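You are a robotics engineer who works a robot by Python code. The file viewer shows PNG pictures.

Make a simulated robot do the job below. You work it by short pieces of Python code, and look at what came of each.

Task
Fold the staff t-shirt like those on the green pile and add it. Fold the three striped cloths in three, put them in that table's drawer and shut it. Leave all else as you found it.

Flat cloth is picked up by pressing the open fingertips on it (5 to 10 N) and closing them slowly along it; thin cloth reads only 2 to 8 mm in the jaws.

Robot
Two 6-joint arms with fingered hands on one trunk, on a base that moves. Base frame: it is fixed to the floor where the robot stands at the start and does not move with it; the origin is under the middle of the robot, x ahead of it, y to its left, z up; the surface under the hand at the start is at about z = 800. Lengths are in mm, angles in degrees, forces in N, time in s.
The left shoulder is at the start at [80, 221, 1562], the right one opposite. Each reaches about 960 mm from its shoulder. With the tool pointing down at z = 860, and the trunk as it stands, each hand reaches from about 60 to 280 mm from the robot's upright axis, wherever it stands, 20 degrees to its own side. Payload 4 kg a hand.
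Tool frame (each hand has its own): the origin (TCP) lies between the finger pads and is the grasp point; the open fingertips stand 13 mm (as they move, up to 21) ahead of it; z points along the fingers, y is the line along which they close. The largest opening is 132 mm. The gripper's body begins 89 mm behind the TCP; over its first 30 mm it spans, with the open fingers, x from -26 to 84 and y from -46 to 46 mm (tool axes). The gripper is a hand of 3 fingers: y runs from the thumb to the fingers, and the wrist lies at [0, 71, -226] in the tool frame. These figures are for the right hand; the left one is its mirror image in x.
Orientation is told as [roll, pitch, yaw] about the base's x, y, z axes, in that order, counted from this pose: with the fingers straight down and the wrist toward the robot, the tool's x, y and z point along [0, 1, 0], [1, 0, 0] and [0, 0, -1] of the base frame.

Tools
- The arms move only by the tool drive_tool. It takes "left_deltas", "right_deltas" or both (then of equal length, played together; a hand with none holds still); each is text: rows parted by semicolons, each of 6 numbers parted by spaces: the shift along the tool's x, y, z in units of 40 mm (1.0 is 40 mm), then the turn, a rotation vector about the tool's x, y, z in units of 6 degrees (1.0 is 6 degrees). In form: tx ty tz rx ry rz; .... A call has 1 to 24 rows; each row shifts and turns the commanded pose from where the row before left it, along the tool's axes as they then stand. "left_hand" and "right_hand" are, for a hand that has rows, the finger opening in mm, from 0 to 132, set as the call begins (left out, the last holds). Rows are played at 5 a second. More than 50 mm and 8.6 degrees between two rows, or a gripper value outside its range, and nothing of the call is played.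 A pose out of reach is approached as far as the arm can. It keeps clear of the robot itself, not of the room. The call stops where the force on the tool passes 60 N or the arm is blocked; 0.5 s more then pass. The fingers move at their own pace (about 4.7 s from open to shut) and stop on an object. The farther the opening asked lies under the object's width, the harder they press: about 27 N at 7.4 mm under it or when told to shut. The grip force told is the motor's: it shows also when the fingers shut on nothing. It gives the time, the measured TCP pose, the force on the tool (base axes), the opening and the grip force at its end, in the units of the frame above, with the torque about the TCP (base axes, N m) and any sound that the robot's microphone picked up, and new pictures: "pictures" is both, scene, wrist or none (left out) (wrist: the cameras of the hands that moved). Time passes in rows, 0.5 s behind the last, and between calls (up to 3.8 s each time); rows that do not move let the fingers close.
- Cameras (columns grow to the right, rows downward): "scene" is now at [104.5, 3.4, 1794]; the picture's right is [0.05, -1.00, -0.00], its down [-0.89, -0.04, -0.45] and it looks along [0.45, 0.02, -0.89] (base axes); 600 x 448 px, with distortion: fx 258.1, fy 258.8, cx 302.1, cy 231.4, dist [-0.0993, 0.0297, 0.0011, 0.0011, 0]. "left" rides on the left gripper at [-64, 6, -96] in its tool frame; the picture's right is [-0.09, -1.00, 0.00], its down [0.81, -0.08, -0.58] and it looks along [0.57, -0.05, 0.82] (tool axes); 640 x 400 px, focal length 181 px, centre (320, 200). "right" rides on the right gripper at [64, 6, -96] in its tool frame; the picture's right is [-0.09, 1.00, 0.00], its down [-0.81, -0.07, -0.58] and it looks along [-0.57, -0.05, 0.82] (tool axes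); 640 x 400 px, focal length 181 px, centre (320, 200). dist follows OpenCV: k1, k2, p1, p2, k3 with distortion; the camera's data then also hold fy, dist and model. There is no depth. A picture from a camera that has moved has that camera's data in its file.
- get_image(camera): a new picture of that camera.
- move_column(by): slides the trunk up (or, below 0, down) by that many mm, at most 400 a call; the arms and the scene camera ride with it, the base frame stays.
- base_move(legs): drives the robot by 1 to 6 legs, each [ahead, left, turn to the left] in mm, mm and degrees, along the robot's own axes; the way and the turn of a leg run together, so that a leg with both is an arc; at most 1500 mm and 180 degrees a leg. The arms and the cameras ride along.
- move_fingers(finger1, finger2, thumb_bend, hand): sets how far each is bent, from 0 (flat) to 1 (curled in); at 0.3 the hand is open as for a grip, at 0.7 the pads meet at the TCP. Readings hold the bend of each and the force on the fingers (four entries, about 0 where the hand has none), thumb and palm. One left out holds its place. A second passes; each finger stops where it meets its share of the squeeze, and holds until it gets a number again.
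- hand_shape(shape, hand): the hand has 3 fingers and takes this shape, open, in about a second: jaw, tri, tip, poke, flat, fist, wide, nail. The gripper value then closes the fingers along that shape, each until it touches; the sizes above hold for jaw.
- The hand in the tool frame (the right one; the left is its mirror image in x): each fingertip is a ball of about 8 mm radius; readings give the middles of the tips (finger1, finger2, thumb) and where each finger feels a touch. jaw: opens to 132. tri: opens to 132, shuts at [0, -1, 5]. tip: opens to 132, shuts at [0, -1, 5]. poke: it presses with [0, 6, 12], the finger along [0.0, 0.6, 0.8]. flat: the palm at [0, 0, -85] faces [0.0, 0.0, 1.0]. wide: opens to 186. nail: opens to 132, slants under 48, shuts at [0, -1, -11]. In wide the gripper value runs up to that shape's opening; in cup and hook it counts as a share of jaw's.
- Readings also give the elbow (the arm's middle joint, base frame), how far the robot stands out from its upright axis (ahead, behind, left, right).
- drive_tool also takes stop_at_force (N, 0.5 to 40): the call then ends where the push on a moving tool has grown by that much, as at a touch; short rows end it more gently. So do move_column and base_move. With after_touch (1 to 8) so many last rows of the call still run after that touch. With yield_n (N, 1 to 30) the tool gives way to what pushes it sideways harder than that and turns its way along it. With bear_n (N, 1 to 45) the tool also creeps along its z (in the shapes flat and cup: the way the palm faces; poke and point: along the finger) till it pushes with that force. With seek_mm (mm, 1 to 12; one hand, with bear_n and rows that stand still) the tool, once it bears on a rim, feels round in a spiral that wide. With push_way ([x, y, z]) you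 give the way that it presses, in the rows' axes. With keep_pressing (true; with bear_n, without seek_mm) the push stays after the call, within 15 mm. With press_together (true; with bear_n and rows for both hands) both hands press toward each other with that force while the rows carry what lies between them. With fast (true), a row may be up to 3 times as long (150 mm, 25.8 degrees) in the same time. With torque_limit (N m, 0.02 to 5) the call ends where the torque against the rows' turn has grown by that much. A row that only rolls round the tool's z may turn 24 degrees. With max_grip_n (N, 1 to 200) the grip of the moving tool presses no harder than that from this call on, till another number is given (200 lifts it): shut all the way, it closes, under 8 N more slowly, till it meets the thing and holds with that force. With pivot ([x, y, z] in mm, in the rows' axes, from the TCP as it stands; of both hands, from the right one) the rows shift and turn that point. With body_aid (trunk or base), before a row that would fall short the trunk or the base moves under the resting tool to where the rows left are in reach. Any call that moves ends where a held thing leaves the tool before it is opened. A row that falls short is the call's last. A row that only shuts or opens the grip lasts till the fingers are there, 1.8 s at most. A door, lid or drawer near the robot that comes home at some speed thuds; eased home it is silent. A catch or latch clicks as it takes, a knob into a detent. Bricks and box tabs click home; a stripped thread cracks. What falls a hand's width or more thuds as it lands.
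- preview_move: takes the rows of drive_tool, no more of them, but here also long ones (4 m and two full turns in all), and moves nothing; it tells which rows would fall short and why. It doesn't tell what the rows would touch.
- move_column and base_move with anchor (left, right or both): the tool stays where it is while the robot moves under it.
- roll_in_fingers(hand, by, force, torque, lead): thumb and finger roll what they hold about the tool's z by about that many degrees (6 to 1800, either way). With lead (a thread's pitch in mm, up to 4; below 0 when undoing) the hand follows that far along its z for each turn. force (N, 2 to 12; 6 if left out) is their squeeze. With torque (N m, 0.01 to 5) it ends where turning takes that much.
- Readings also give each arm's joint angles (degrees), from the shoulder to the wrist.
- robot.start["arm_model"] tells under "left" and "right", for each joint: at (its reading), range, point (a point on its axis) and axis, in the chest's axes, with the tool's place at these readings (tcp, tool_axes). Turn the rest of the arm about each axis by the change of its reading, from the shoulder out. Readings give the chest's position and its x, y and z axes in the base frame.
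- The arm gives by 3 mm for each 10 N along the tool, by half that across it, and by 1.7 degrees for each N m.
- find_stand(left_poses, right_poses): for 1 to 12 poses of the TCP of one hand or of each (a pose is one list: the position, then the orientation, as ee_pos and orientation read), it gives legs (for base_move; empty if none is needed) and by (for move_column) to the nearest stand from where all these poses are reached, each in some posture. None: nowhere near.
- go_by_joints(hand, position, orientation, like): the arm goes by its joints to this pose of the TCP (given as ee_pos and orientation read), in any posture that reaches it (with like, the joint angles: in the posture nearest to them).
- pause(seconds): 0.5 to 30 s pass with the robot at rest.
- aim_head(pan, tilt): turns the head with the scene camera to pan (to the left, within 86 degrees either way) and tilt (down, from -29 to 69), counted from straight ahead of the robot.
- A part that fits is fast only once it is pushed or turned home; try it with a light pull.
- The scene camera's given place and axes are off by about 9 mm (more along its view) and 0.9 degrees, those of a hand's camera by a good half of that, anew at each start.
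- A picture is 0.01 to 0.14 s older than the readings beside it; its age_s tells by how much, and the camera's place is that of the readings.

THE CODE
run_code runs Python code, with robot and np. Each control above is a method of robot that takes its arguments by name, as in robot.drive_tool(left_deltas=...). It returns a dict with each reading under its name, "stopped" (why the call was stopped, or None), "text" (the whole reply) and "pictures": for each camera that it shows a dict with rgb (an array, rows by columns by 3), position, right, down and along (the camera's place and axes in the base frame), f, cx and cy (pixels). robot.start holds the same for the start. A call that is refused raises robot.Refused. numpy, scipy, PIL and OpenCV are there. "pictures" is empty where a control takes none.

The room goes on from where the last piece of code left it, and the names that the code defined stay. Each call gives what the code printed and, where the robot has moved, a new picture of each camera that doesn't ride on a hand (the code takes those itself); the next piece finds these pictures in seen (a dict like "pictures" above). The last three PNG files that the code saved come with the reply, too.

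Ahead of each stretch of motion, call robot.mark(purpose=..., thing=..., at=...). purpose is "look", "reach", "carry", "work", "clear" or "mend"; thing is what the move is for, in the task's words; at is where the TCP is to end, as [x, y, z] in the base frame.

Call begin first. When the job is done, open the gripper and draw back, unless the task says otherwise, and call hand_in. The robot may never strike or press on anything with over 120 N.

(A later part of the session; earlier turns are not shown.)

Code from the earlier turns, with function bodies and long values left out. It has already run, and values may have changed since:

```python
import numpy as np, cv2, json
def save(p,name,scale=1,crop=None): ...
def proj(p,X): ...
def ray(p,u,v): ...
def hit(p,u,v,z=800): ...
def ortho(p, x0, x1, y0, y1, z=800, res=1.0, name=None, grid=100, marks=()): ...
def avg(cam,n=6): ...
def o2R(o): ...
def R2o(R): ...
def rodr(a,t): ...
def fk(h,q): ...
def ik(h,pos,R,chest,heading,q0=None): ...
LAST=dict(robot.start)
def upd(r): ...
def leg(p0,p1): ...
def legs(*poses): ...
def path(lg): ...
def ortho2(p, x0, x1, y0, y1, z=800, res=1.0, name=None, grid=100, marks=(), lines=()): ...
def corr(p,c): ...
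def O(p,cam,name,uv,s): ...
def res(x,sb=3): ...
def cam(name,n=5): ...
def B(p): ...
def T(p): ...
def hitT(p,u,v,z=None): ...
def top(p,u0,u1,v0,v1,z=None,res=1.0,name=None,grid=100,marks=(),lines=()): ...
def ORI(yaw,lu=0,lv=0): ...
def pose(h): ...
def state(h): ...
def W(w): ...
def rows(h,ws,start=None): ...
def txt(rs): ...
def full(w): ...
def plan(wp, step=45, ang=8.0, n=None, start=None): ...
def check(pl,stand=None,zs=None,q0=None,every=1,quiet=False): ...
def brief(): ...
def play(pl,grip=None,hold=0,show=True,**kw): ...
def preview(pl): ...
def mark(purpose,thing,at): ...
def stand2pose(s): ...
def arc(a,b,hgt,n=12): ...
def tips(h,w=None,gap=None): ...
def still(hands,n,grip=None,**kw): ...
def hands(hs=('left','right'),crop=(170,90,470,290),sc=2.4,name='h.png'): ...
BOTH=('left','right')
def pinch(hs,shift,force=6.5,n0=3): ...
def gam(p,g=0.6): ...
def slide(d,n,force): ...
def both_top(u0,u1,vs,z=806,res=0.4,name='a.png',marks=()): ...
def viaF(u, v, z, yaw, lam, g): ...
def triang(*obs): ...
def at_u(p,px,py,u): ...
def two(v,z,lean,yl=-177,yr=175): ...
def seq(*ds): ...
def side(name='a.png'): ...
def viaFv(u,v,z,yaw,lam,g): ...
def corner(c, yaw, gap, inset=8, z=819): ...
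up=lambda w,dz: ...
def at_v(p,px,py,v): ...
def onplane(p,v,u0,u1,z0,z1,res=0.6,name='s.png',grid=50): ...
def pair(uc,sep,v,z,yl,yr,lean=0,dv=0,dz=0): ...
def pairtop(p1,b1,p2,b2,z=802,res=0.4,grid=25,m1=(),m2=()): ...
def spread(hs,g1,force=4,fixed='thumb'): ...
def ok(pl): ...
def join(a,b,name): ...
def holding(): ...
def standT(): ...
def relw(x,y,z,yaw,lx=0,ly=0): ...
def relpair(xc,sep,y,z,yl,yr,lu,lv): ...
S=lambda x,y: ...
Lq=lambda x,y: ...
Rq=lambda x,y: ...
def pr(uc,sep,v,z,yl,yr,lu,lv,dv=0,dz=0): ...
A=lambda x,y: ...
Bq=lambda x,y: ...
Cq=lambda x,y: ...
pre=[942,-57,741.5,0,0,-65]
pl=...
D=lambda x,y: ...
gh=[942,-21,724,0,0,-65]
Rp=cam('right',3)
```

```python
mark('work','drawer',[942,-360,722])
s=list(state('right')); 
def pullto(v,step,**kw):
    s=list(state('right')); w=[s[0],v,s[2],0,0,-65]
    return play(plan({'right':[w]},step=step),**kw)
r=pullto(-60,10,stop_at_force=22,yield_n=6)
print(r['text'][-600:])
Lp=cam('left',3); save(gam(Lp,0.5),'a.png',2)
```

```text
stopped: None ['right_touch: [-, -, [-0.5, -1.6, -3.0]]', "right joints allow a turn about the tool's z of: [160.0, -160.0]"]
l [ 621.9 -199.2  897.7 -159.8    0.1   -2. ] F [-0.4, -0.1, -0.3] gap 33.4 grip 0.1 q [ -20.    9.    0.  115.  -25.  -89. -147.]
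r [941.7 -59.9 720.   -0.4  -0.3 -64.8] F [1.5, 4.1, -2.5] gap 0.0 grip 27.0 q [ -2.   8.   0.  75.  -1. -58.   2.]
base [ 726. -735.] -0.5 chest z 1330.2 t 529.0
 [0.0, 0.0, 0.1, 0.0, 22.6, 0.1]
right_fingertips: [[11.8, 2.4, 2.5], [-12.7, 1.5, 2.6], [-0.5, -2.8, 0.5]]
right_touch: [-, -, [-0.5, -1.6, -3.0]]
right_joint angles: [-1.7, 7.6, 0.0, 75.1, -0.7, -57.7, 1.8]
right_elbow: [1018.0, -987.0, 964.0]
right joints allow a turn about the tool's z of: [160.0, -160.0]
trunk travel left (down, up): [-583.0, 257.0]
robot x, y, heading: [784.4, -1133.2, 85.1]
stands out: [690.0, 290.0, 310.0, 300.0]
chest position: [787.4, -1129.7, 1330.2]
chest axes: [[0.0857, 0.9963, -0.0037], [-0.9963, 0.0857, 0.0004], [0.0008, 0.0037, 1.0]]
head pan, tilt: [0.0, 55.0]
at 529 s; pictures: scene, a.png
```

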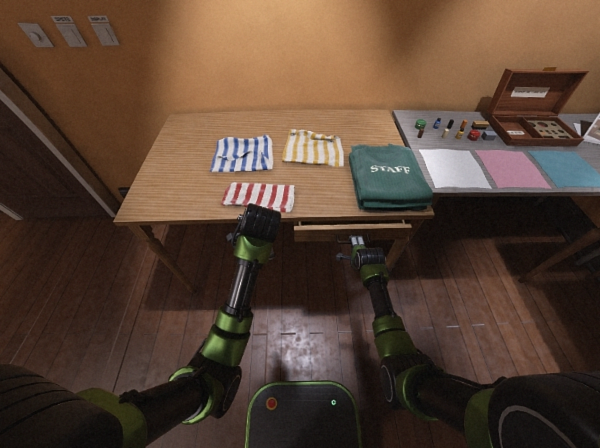

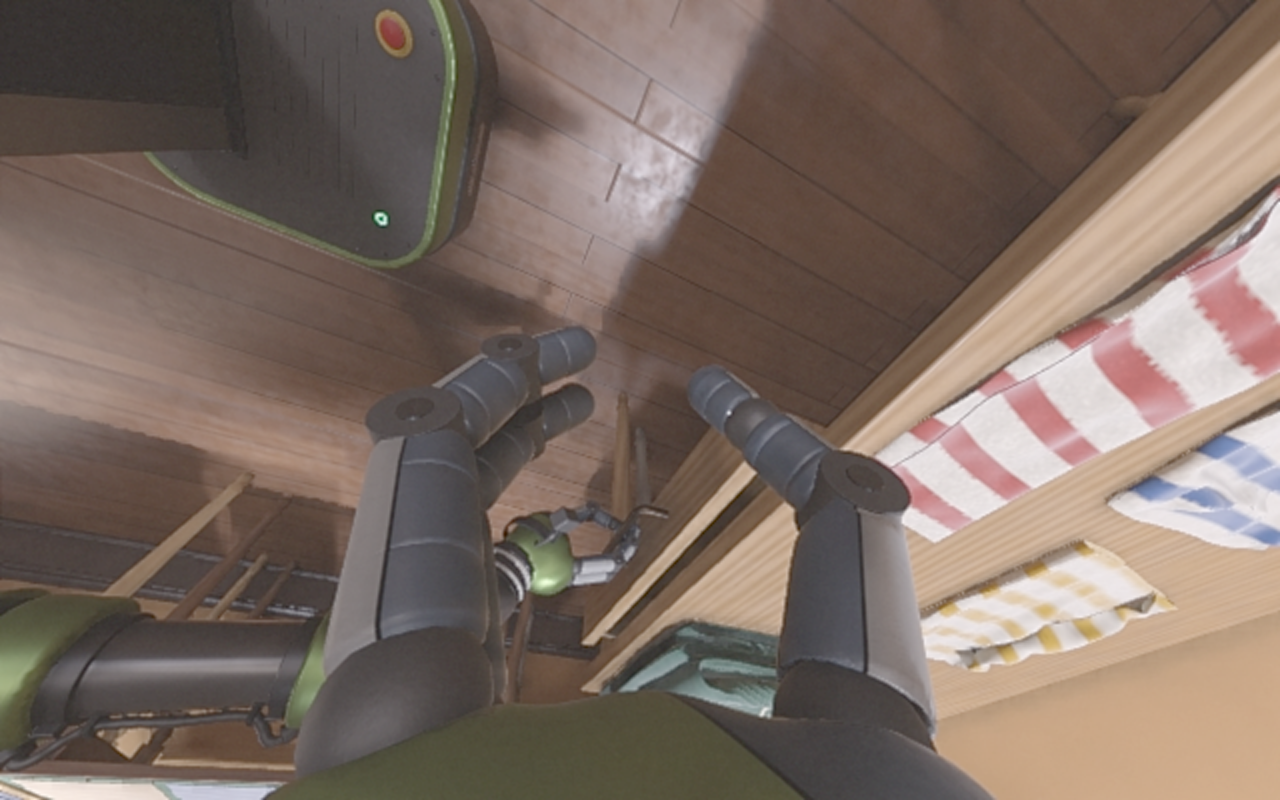

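```python
r=pullto(-190,14,yield_n=6)
if not r['stopped']: r=pullto(-390,12,stop_at_force=10,yield_n=6)
p=cam('scene',5); save(gam(p,0.6),'s.png',5,crop=(260,180,480,340))
```

```text
stopped: None ['right_touch: [-, -, [0.0, -1.5, -2.8]]', "right joints allow a turn about the tool's z of: [160.0, -170.0]"]
l [ 622.  -199.6  897.9 -159.8    0.1   -2. ] F [-0.4, 0.1, -0.1] gap 33.4 grip 0.1 q [ -20.    9.    0.  114.  -25.  -89. -147.]
r [ 941.5 -189.8  719.8    0.3    0.   -65.2] F [2.3, 4.1, -2.0] gap 0.0 grip 27.3 q [ -2. -12.   0.  96.  -1. -58.   2.]
base [ 726. -735.] -0.5 chest z 1330.2 t 531.5
stopped: stopped in row 12 (right hand): the force on the tool changed by as much as was asked; the commanded pose now lies on the row's line, as far along as the tool got ['right_touch: [-, -, [0.9, -0.6, -1.7]]', "right joints allow a turn about the tool's z of: [40.0, -170.0]", "stopped in row 12 (right hand): the force on the tool changed by as much as was asked; the commanded pose now lies on the row's line, as far along as the tool got"]
l [ 621.9 -200.7  898.3 -159.9    0.1   -2.1] F [-0.6, 0.2, -0.1] gap 33.4 grip 0.1 q [ -20.    9.    0.  114.  -25.  -89. -147.]
r [ 941.9 -314.6  718.9    0.4    0.   -65.4] F [1.4, 4.6, 0.8] gap 0.0 grip 26.9 q [ -3. -31.   0. 108.  -2. -52.   3.]
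base [ 726. -735.] -0.5 chest z 1330.3 t 537.5
at 537 s; pictures: scene, s.png
```

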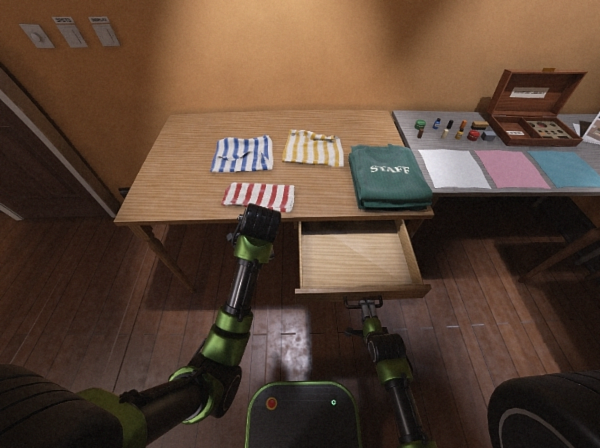

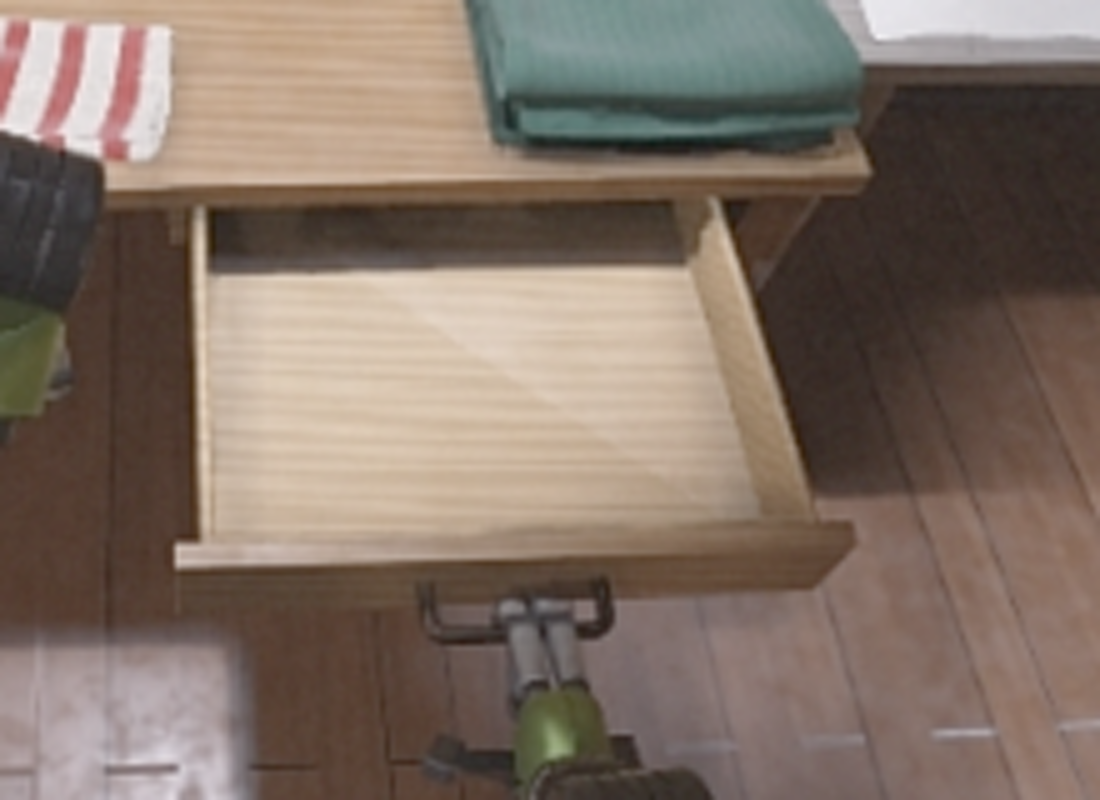

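```python
S=lambda x,y:(p,260+x/5-.5,180+y/5-.5)
print('front top outer L,R',hitT(*S(176,568),767.5).round(),hitT(*S(858,541),767.5).round())
print('front top inner L,R',hitT(*S(176,546),767.5).round(),hitT(*S(850,521),767.5).round())
for z in (755,760,765): print('side tops',z,hitT(*S(206,400),z).round(),hitT(*S(194,400),z).round(),hitT(*S(765,380),z).round(),hitT(*S(774,380),z).round())
for z in (690,695,700,705): print('floor right',z,hitT(*S(690,268),z).round(),hitT(*S(760,515),z).round(),'back',hitT(*S(675,205),z).round(),hitT(*S(210,275),z).round())
save(gam(p,0.35),'s.png',8,crop=(290,210,420,250))
```

```text
front top outer L,R [ 713. -294.  768.] [1170. -292.  768.]
front top inner L,R [ 713. -279.  768.] [1169. -278.  768.]
side tops 755 [ 736. -163.  755.] [ 727. -162.  755.] [1146. -159.  755.] [1153. -159.  755.]
side tops 760 [ 736. -165.  760.] [ 727. -165.  760.] [1143. -162.  760.] [1150. -162.  760.]
side tops 765 [ 736. -168.  765.] [ 727. -168.  765.] [1141. -165.  765.] [1147. -165.  765.]
floor right 690 [1145.  -13.  690.] [1144. -236.  690.] back [1148.   54.  690.] [742.  -8. 690.]
floor right 695 [1142.  -16.  695.] [1142. -239.  695.] back [1145.   50.  695.] [742. -12. 695.]
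floor right 700 [1140.  -19.  700.] [1139. -241.  700.] back [1143.   47.  700.] [742. -15. 700.]
floor right 705 [1138.  -23.  705.] [1137. -243.  705.] back [1141.   43.  705.] [742. -19. 705.]
at 537 s; pictures: s.png
```

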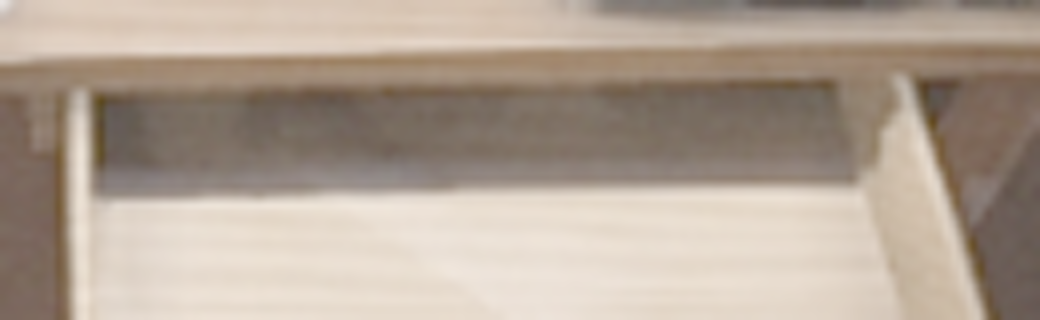

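```python
mark('clear','drawer',[832,-200,900])
still(['right'],5,grip=32)
pl=plan({'right':[[942,-352,737,0,0,-65],[930,-375,815,35,0,-52],[880,-290,885,100,0,-25],[832,-200,900,160,0,-2]]},step=40,ang=8)
check(pl,every=4)
if ok(pl): play(pl)
Lp,Rp=hands(crop=(0,0,640,400),sc=1.2)
p=cam('scene',5); top(p,380,760,-20,220,z=808,res=0.35,name='s.png',grid=50)
```

```text
stopped: None ['left_mean force: [-0.31, 0.31, 0.12]', 'right_mean force: [2.45, -0.85, 0.64]']
r [ 942. -350.  734.    0.    0.  -65.] [ -4. -36.   0. 113.  -2. -53.   4.] e0 elbow [ 960. -850. 1004.]
r [ 933. -374.  804.   28.    0.  -55.] [-20. -37.   0. 130. -23. -82.   2.] e0 elbow [1016. -845. 1008.]
r [ 916. -359.  846.   57.    0.  -43.] [ -28.  -28.    0.  133.  -38. -104.  -27.] e0 elbow [1015. -785.  981.]
r [ 891. -312.  877.   86.    0.  -31.] [ -29.  -14.    0.  130.  -50. -107.  -66.] e0 elbow [ 975. -707.  957.]
r [ 868. -268.  891.  116.    0.  -19.] [ -27.   -4.    0.  124.  -49.  -99. -100.] e0 elbow [ 945. -650.  954.]
r [ 844. -223.  899.  145.    0.   -8.] [ -23.    5.    0.  118.  -35.  -91. -132.] e0 elbow [ 922. -594.  961.]
r [ 832. -200.  900.  160.    0.   -2.] [ -21.   10.    0.  113.  -25.  -88. -147.] e0 elbow [ 914. -563.  969.]
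right worst 0.0 maxdq 10 elbow zmin 954
stopped: None ["right joints allow a turn about the tool's z of: [50.0, -20.0]"]
l [ 621.4 -199.5  898.  -159.8   -0.    -2. ] F [-0.3, 0.5, 0.2] gap 33.4 grip 0.1 q [ -20.    9.    0.  114.  -25.  -89. -147.]
r [ 831.2 -201.4  902.8  160.    -0.3   -1.9] F [0.4, -0.1, 0.4] gap 31.0 grip 0.1 q [ -21.   10.    0.  114.  -26.  -90. -147.]
base [ 726. -735.] -0.5 chest z 1330.2 t 545.2
at 545 s; pictures: scene, h.png, s.png
```

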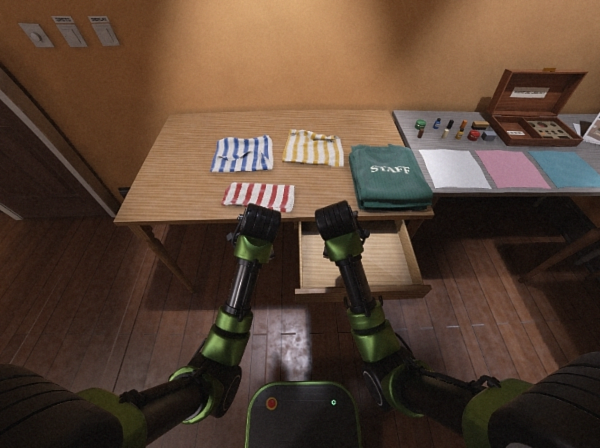

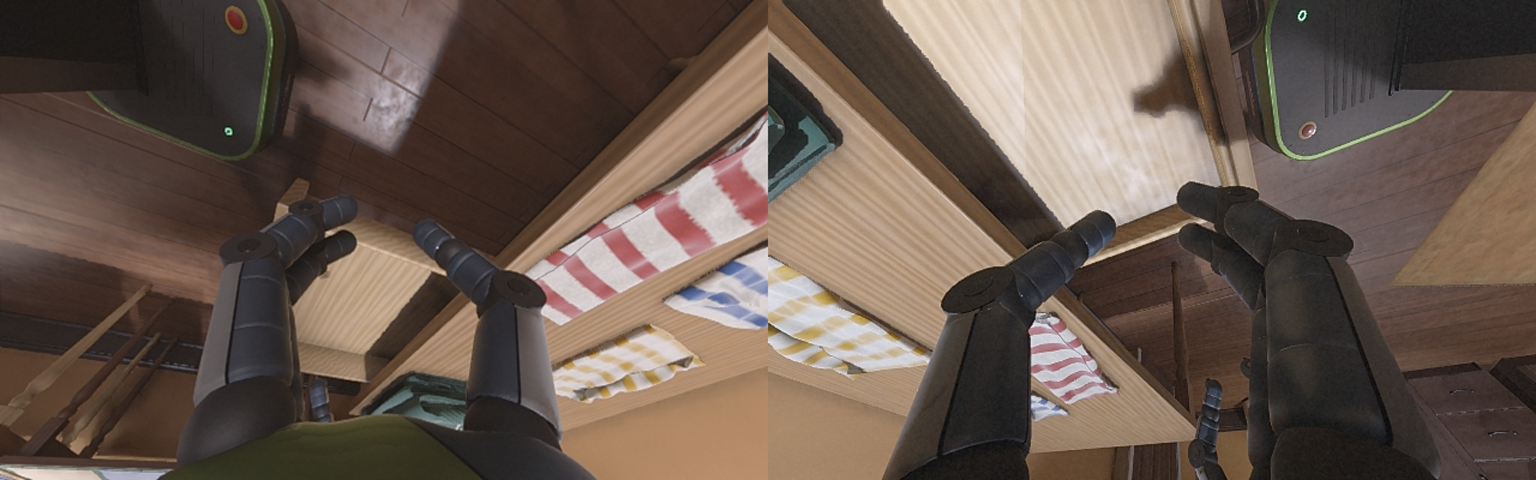

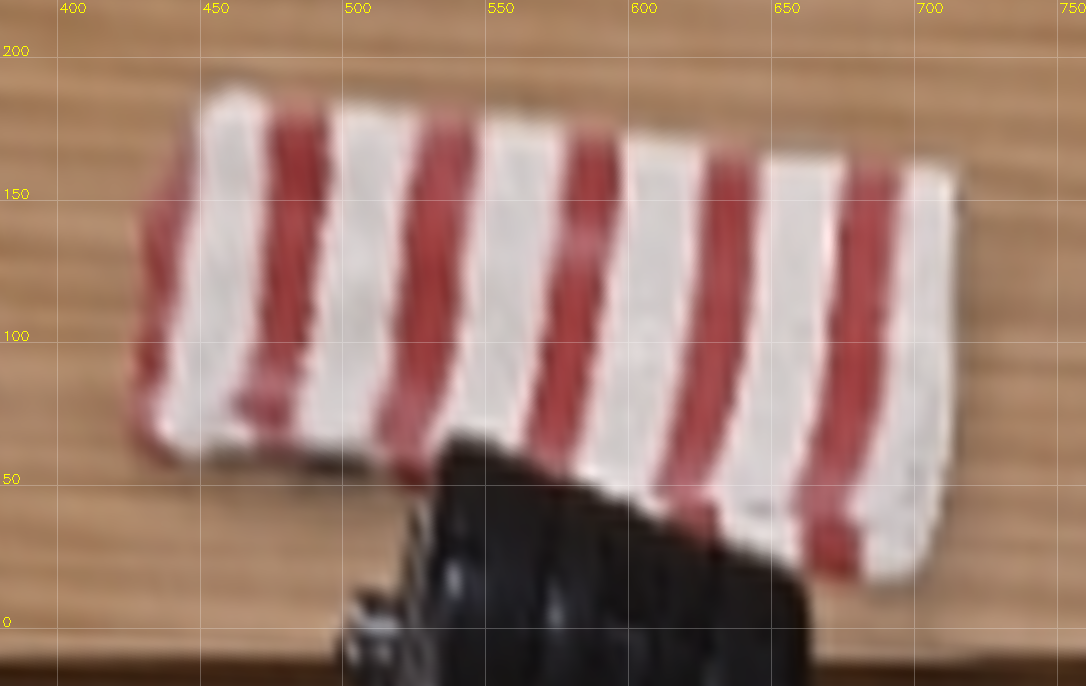

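```python
st=(497,-500,-7)
mark('reach','red striped cloth',[666,18,900])
r=upd(robot.base_move(legs=legs(stand2pose(st)))); print(r['stopped']); brief()
Lp,Rp=hands(crop=(0,0,640,400),sc=1.2)
pairtop(Lp,(400,580,-10,200),Rp,(560,740,-10,200),z=808,res=0.25)
```

```text
None
l [ 451.7   40.8  898.3 -166.3   -0.2   -2.1] F [-0.4, 0.1, 0.0] gap 33.4 grip 0.1 q [ -20.    9.    0.  114.  -25.  -89. -147.]
r [659.9  15.2 903.3 153.5  -0.4  -2.1] F [0.4, 0.3, 0.1] gap 31.0 grip 0.2 q [ -21.   10.    0.  114.  -26.  -90. -147.]
base [ 497. -502.] -7.1 chest z 1330.2 t 548.1
at 548 s; pictures: scene, h.png, a.png
```

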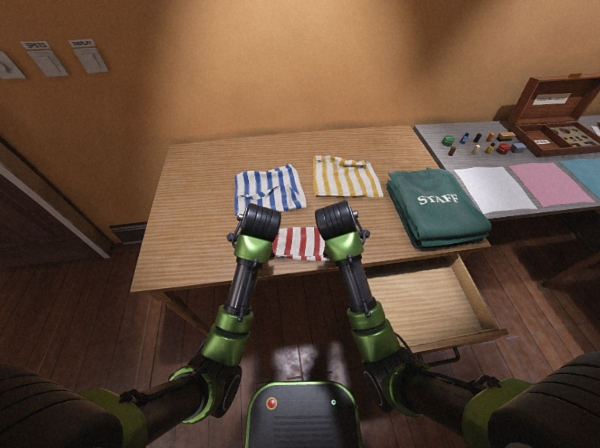

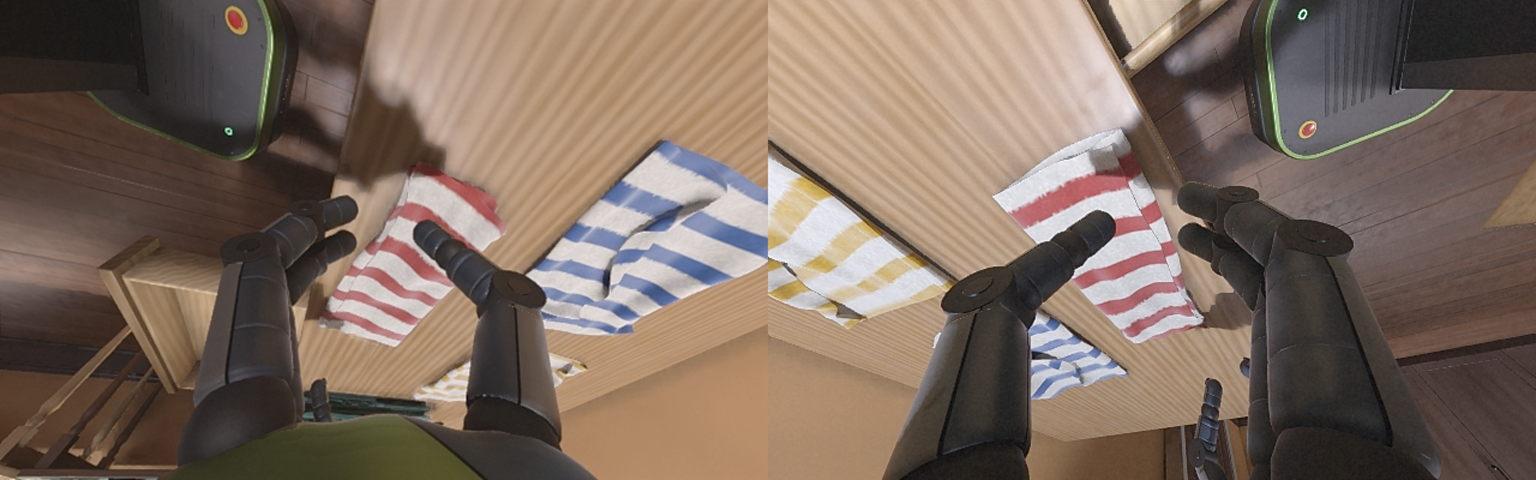

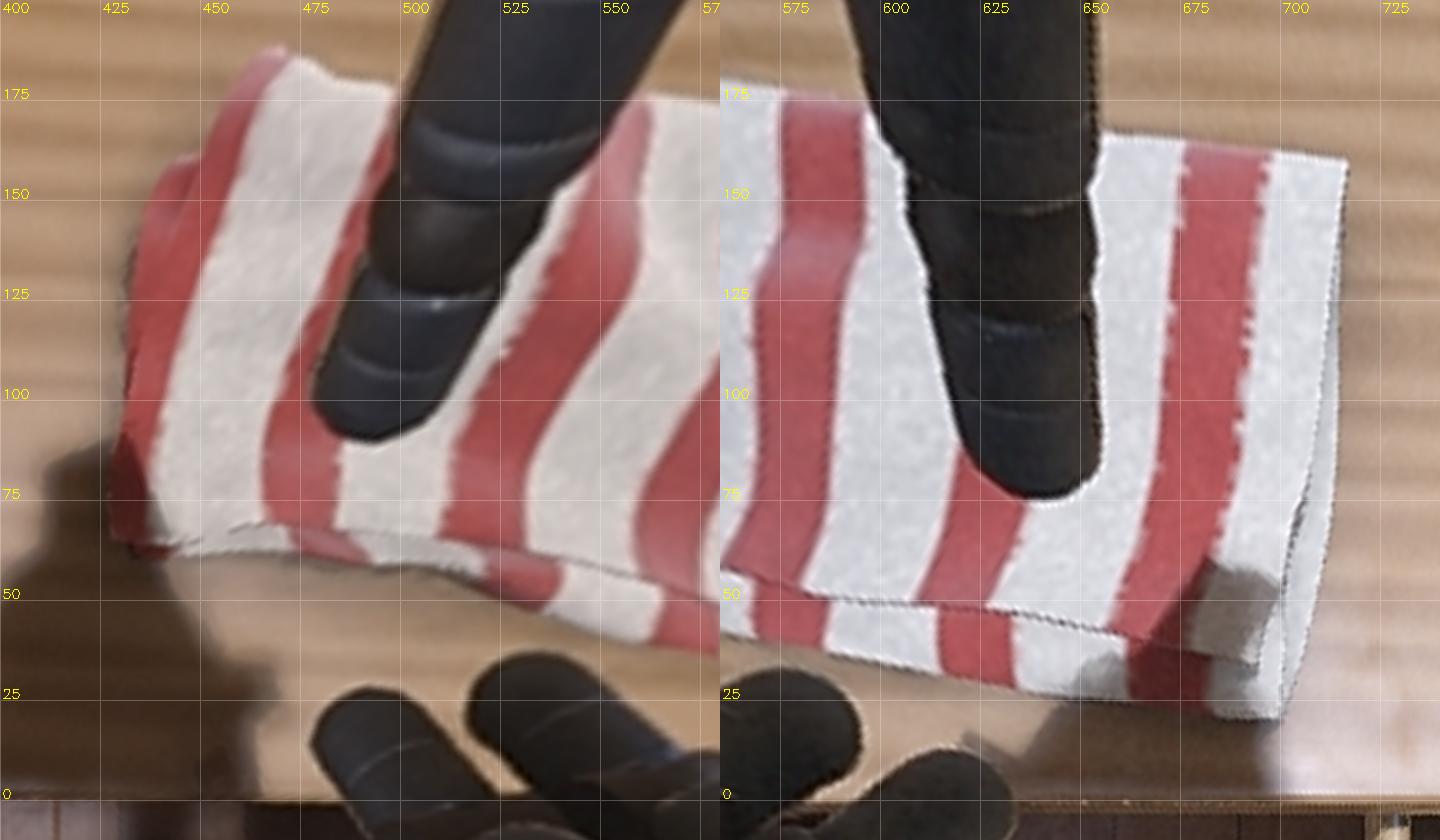

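```python
gl=[475,72,824,-185,0,-8]; gr=[658,40,824,173,0,-8]
pl=plan({'left':[[472,68,862,-183,0,-7],up(gl,8)],'right':[[658,37,862,171,0,-7],up(gr,8)]},step=22)
check(pl); print(tips('left',gl,32).round(1),tips('right',gr,36).round(1))
if ok(pl):
    mark('reach','red striped cloth',gr)
    play(pl,grip={'left':32,'right':36})
    Lp,Rp=hands(sc=2.4)
```

```text
l [ 460.   52.  888. -174.   -0.   -4.] [ -19.    9.    0.  112.  -22.  -82. -152.] e0 elbow [ 329. -315.  966.]
l [ 469.   64.  873. -181.   -0.   -6.] [ -19.    8.    0.  110.  -19.  -75. -157.] e0 elbow [ 327. -318.  965.]
l [ 473.   70.  854. -184.    0.   -7.] [ -19.    7.    0.  107.  -18.  -70. -159.] e0 elbow [ 324. -324.  963.]
l [ 475.   72.  832. -185.    0.   -8.] [ -19.    6.    0.  104.  -18.  -66. -158.] e0 elbow [ 322. -329.  962.]
left worst 0.0 maxdq 7 elbow zmin 962
r [659.  25. 891. 161.  -0.  -4.] [ -20.    9.    0.  113.  -21.  -82. -152.] e0 elbow [ 705. -362.  966.]
r [658.  34. 874. 168.  -0.  -6.] [ -19.    7.    0.  111.  -16.  -75. -158.] e0 elbow [ 709. -372.  963.]
r [658.  38. 853. 172.   0.  -7.] [ -18.    5.    0.  109.  -14.  -69. -161.] e0 elbow [ 712. -381.  961.]
r [658.  40. 832. 173.   0.  -8.] [ -18.    4.    0.  106.  -14.  -65. -161.] e0 elbow [ 713. -388.  960.]
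right worst 0.0 maxdq 7 elbow zmin 960
[[484.9  47.9 815.9]
 [461.   50.  816.2]
 [477.1  96.7 823.7]] [[666.7  13.7 815.6]
 [642.9  16.5 816. ]
 [661.2  66.6 824. ]]
stopped: None ["left joints allow a turn about the tool's z of: [10.0, -90.0]", "right joints allow a turn about the tool's z of: [90.0, 0.0]"]
l [ 474.9   72.2  831.8 -185.1    0.1   -7.8] F [-0.7, 0.2, 0.6] gap 33.4 grip 0.1 q [ -19.    6.    0.  105.  -18.  -66. -159.]
r [658.1  39.9 831.9 172.9   0.   -7.7] F [0.6, 0.0, 0.6] gap 36.0 grip 0.0 q [ -18.    4.    0.  107.  -14.  -65. -161.]
base [ 497. -502.] -7.1 chest z 1330.2 t 549.4
at 549 s; pictures: scene, h.png
```

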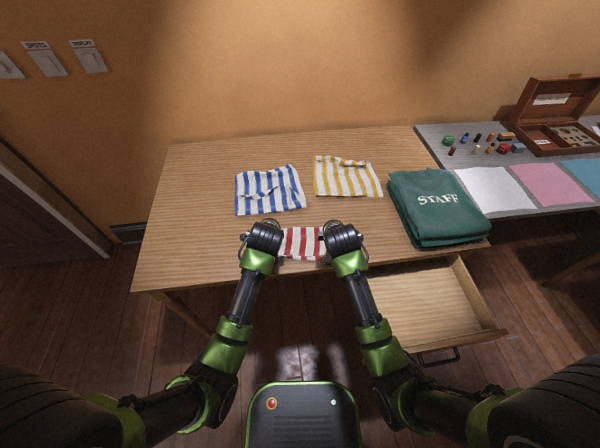

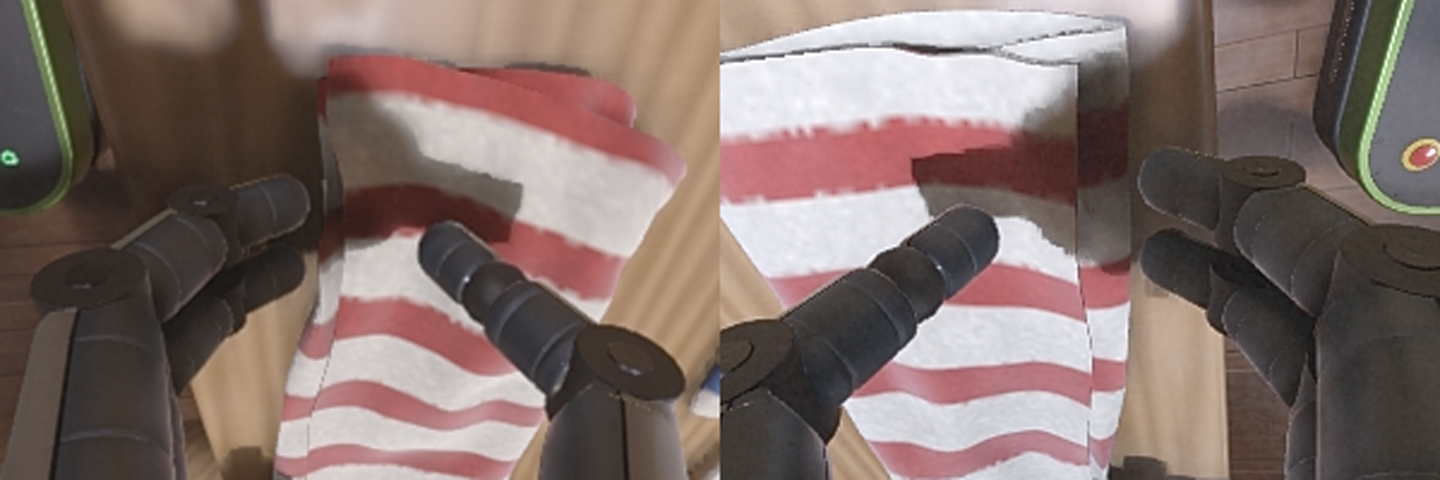

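```python
play(plan({'left':[up(gl,-2)],'right':[up(gr,-2)]}),show=False)
mark('work','red striped cloth',[660,57,819])
pinch(BOTH,{'left':-15,'right':-17},force=5,n0=4)
Lp,Rp=hands(sc=2.4); print(LAST['left_touch'],LAST['right_touch'])
```

```text
stopped: None ["left joints allow a turn about the tool's z of: [10.0, -90.0]", "right joints allow a turn about the tool's z of: [90.0, 0.0]"]
stopped: None ['left_mean force: [-0.2, 0.13, 1.93]', 'left_touch: [-, [15.7, 22.1, 14.0], -]', 'right_mean force: [0.52, 0.07, 1.49]', 'right_touch: [[15.9, 24.9, 14.5], -, -]']
None
l [ 477.2   88.2  815.6 -185.2   -0.1   -8. ] F [1.8, -1.1, 3.8] gap 0.0 grip 27.3 q [ -18.    8.    0.  100.  -17.  -62. -158.]
r [659.2  58.  817.8 172.9   0.1  -8.2] F [-1.3, 0.3, 4.1] gap 0.0 grip 26.7 q [ -17.    6.    0.  102.  -14.  -62. -161.]
base [ 497. -502.] -7.1 chest z 1330.2 t 554.0
[[-11.8, 5.0, 6.8], [12.5, 6.0, 6.1], [0.2, -7.6, 5.0]]
[[11.9, 3.5, 6.7], [-12.5, 2.6, 5.2], [-0.1, -7.2, 3.5]]
[[-7.3, 3.7, 14.4], None, None] [[15.9, 24.9, 14.5], None, None]
at 554 s; pictures: scene, h.png
```

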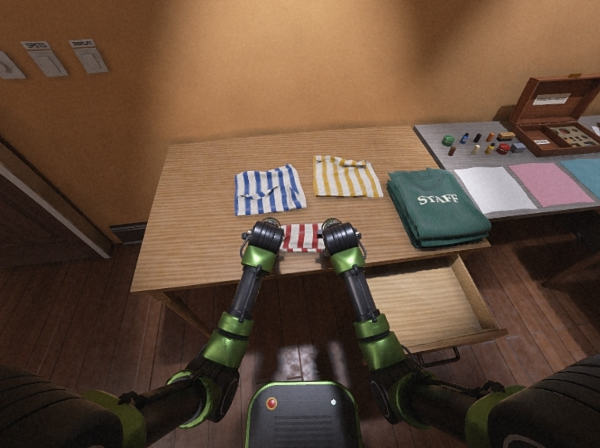

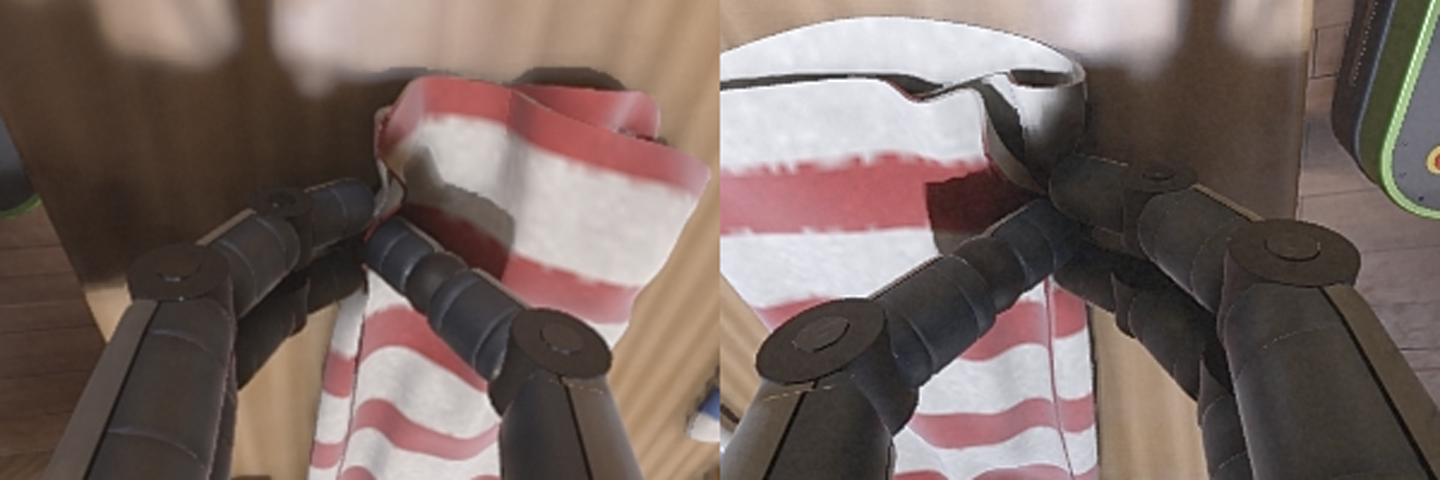

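```python
L=state('left');R=state('right'); print(np.linalg.norm(L[:2]-R[:2]))
mark('carry','red striped cloth',[1020,-20,960])
pl=plan({'left':[[479.5,100,862,-185,0,-8]],'right':[[660,70,863,173,0,-8]]},step=16)
play(pl)
Lp,Rp=hands(sc=2.4,crop=(170,50,470,290)); print(LAST['left_fingertips'],LAST['right_fingertips'])
```

```text
184.42562186420852
stopped: None ["left joints allow a turn about the tool's z of: [10.0, -90.0]", "right joints allow a turn about the tool's z of: [90.0, 0.0]"]
l [ 479.    99.3  860.7 -184.7   -0.    -7.9] F [0.9, 0.1, 0.4] gap 0.0 grip 26.3 q [ -18.   11.    0.  104.  -17.  -69. -160.]
r [660.3  69.5 861.3 172.9  -0.   -8.2] F [-0.2, 0.2, -0.1] gap 0.0 grip 27.2 q [ -17.    9.    0.  106.  -13.  -68. -163.]
base [ 497. -502.] -7.1 chest z 1330.2 t 555.3
[[-11.8, 5.0, 6.8], [11.8, 4.9, 4.2], [0.3, -8.1, 4.1]] [[11.9, 2.8, 4.1], [-11.6, 0.7, 3.8], [0.1, -0.6, 1.7]]
at 555 s; pictures: scene, h.png
```

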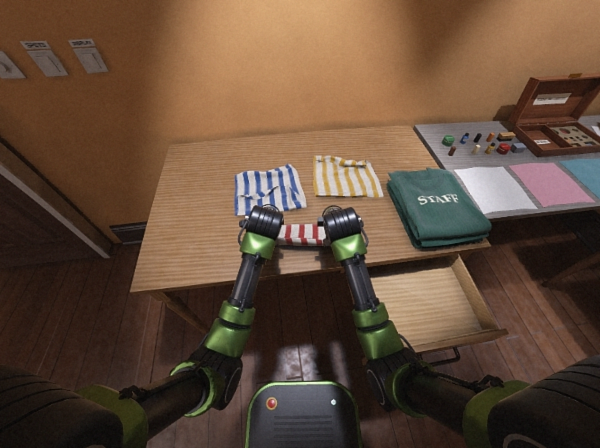

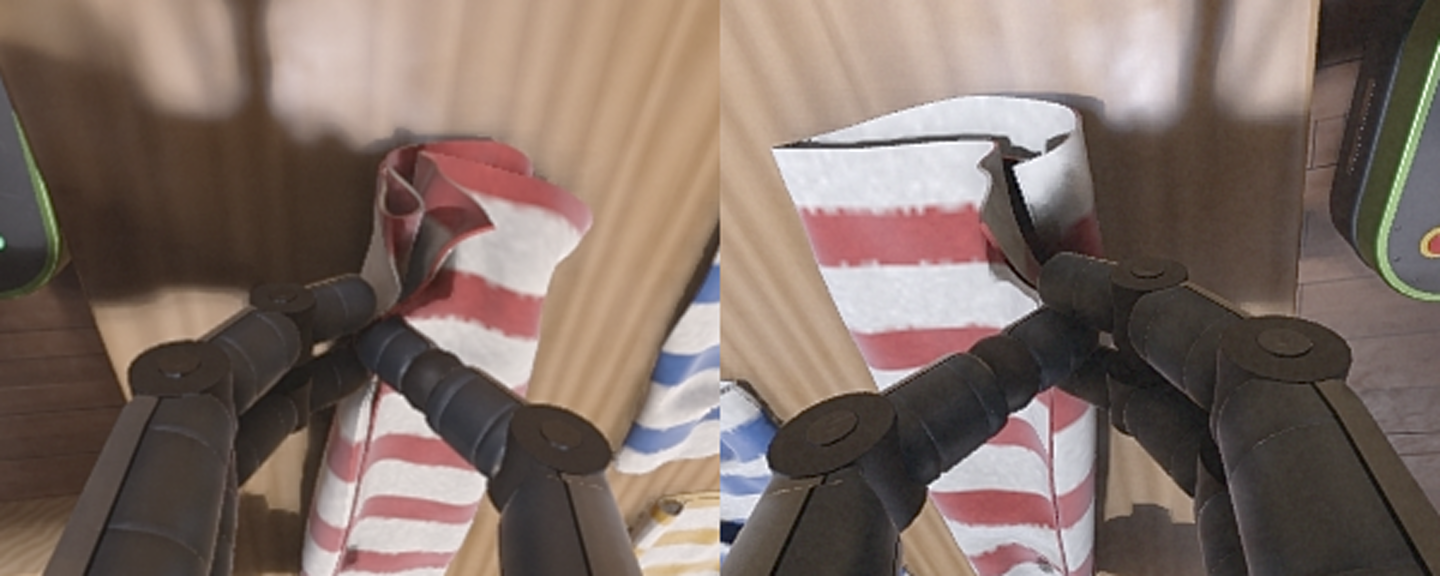

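```python
Lp=cam('left',5);Rp=cam('right',5);p=cam('scene',6)
save(gam(Lp,0.6),'a.png',6,crop=(260,190,420,340))
save(gam(Rp,0.55),'b.png',7,crop=(240,75,390,240))
save(gam(p,0.7),'s.png',10,crop=(250,205,360,265))
```

```text
at 555 s; pictures: a.png, b.png, s.png
```

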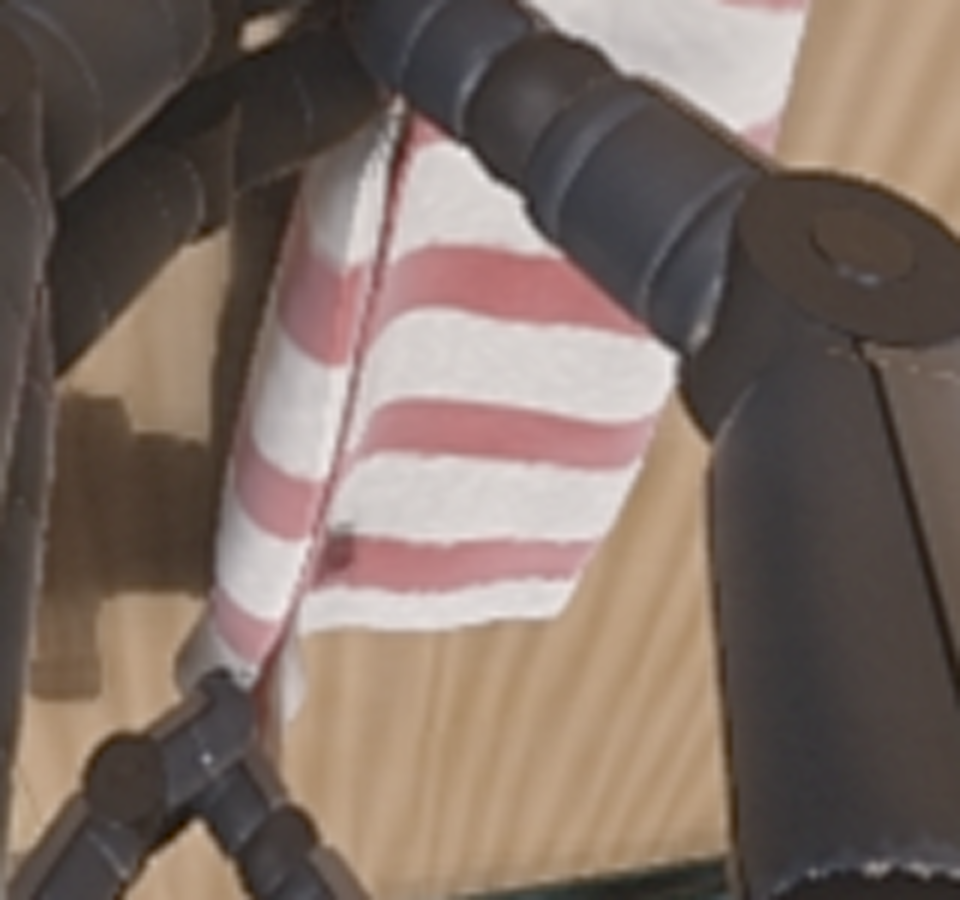

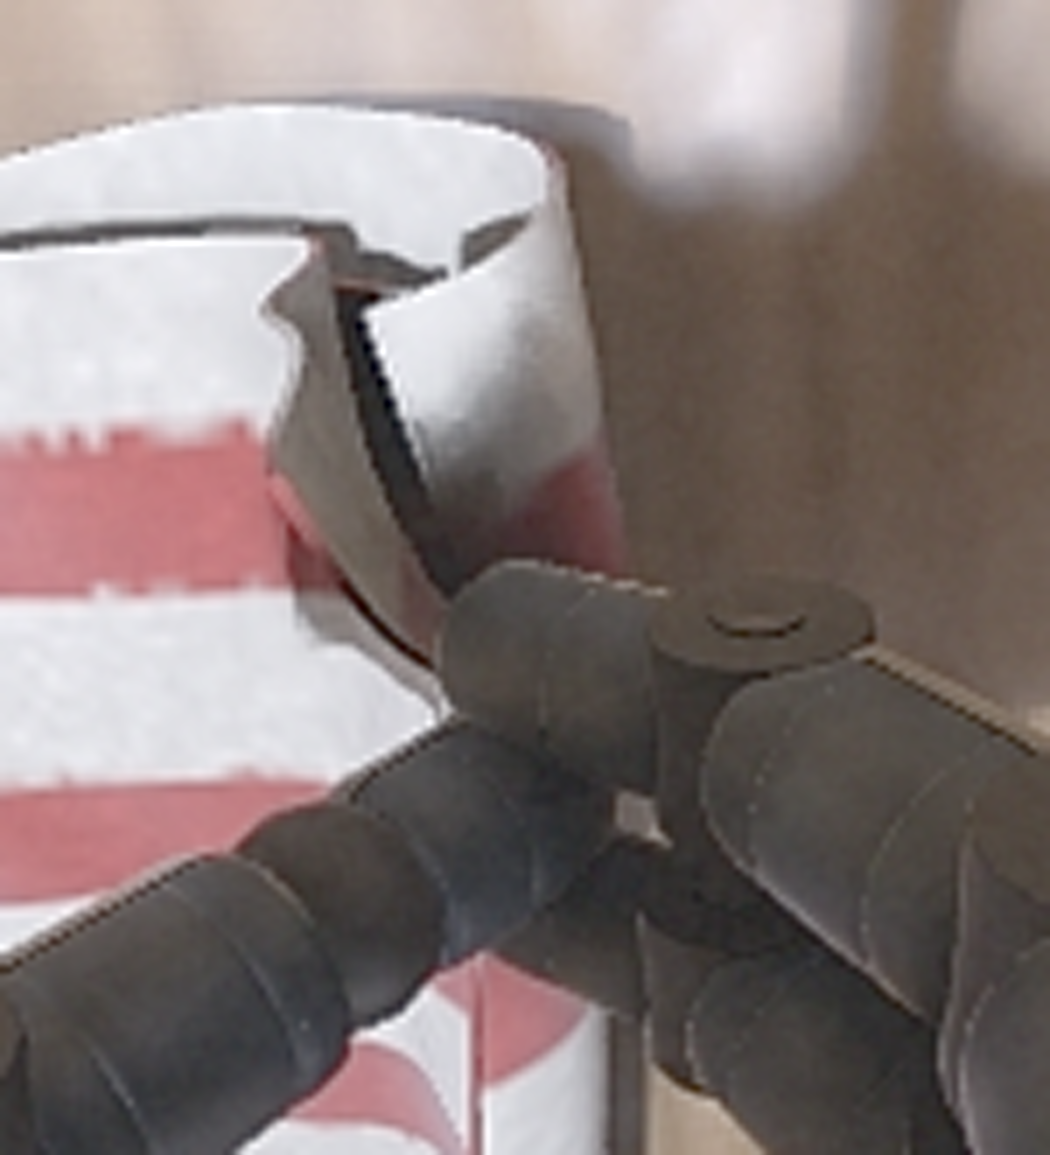

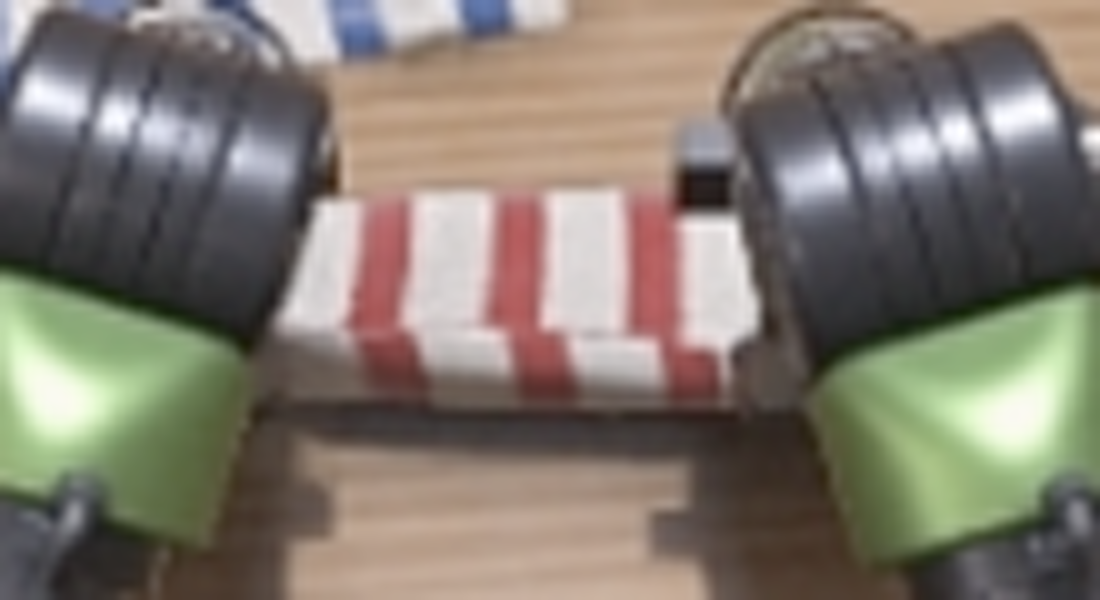

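```python
pl=plan({'left':[[483,130,905,-185,0,-8],[484,136,965,-185,0,-8]],'right':[[663,102,905,173,0,-8],[664,110,965,173,0,-8]]},step=16)
play(pl)
Lp,Rp=hands(sc=2.4,crop=(170,50,470,290)); print(LAST['left_fingertips'],LAST['right_fingertips'])
p=cam('scene',4); save(gam(p,0.7),'s.png',8,crop=(240,175,370,265))
```

```text
stopped: None ["left joints allow a turn about the tool's z of: [0.0, -70.0]", "right joints allow a turn about the tool's z of: [80.0, 0.0]"]
l [ 484.2  135.9  964.5 -185.2   -0.2   -8.3] F [0.6, 0.9, 0.1] gap 0.0 grip 27.0 q [ -17.   22.    0.  106.  -14.  -82. -166.]
r [664.1 110.2 965.4 173.4   0.2  -8.1] F [0.3, 0.5, 0.1] gap 0.0 grip 26.9 q [ -16.   22.    0.  108.  -11.  -82. -167.]
base [ 497. -502.] -7.1 chest z 1330.2 t 557.5
[[-11.8, 5.0, 6.8], [11.8, 4.9, 4.2], [0.3, -8.1, 4.1]] [[11.9, 1.2, 3.3], [-11.6, 0.7, 3.8], [-0.5, -1.4, 1.5]]
at 559 s; pictures: scene, h.png, s.png
```

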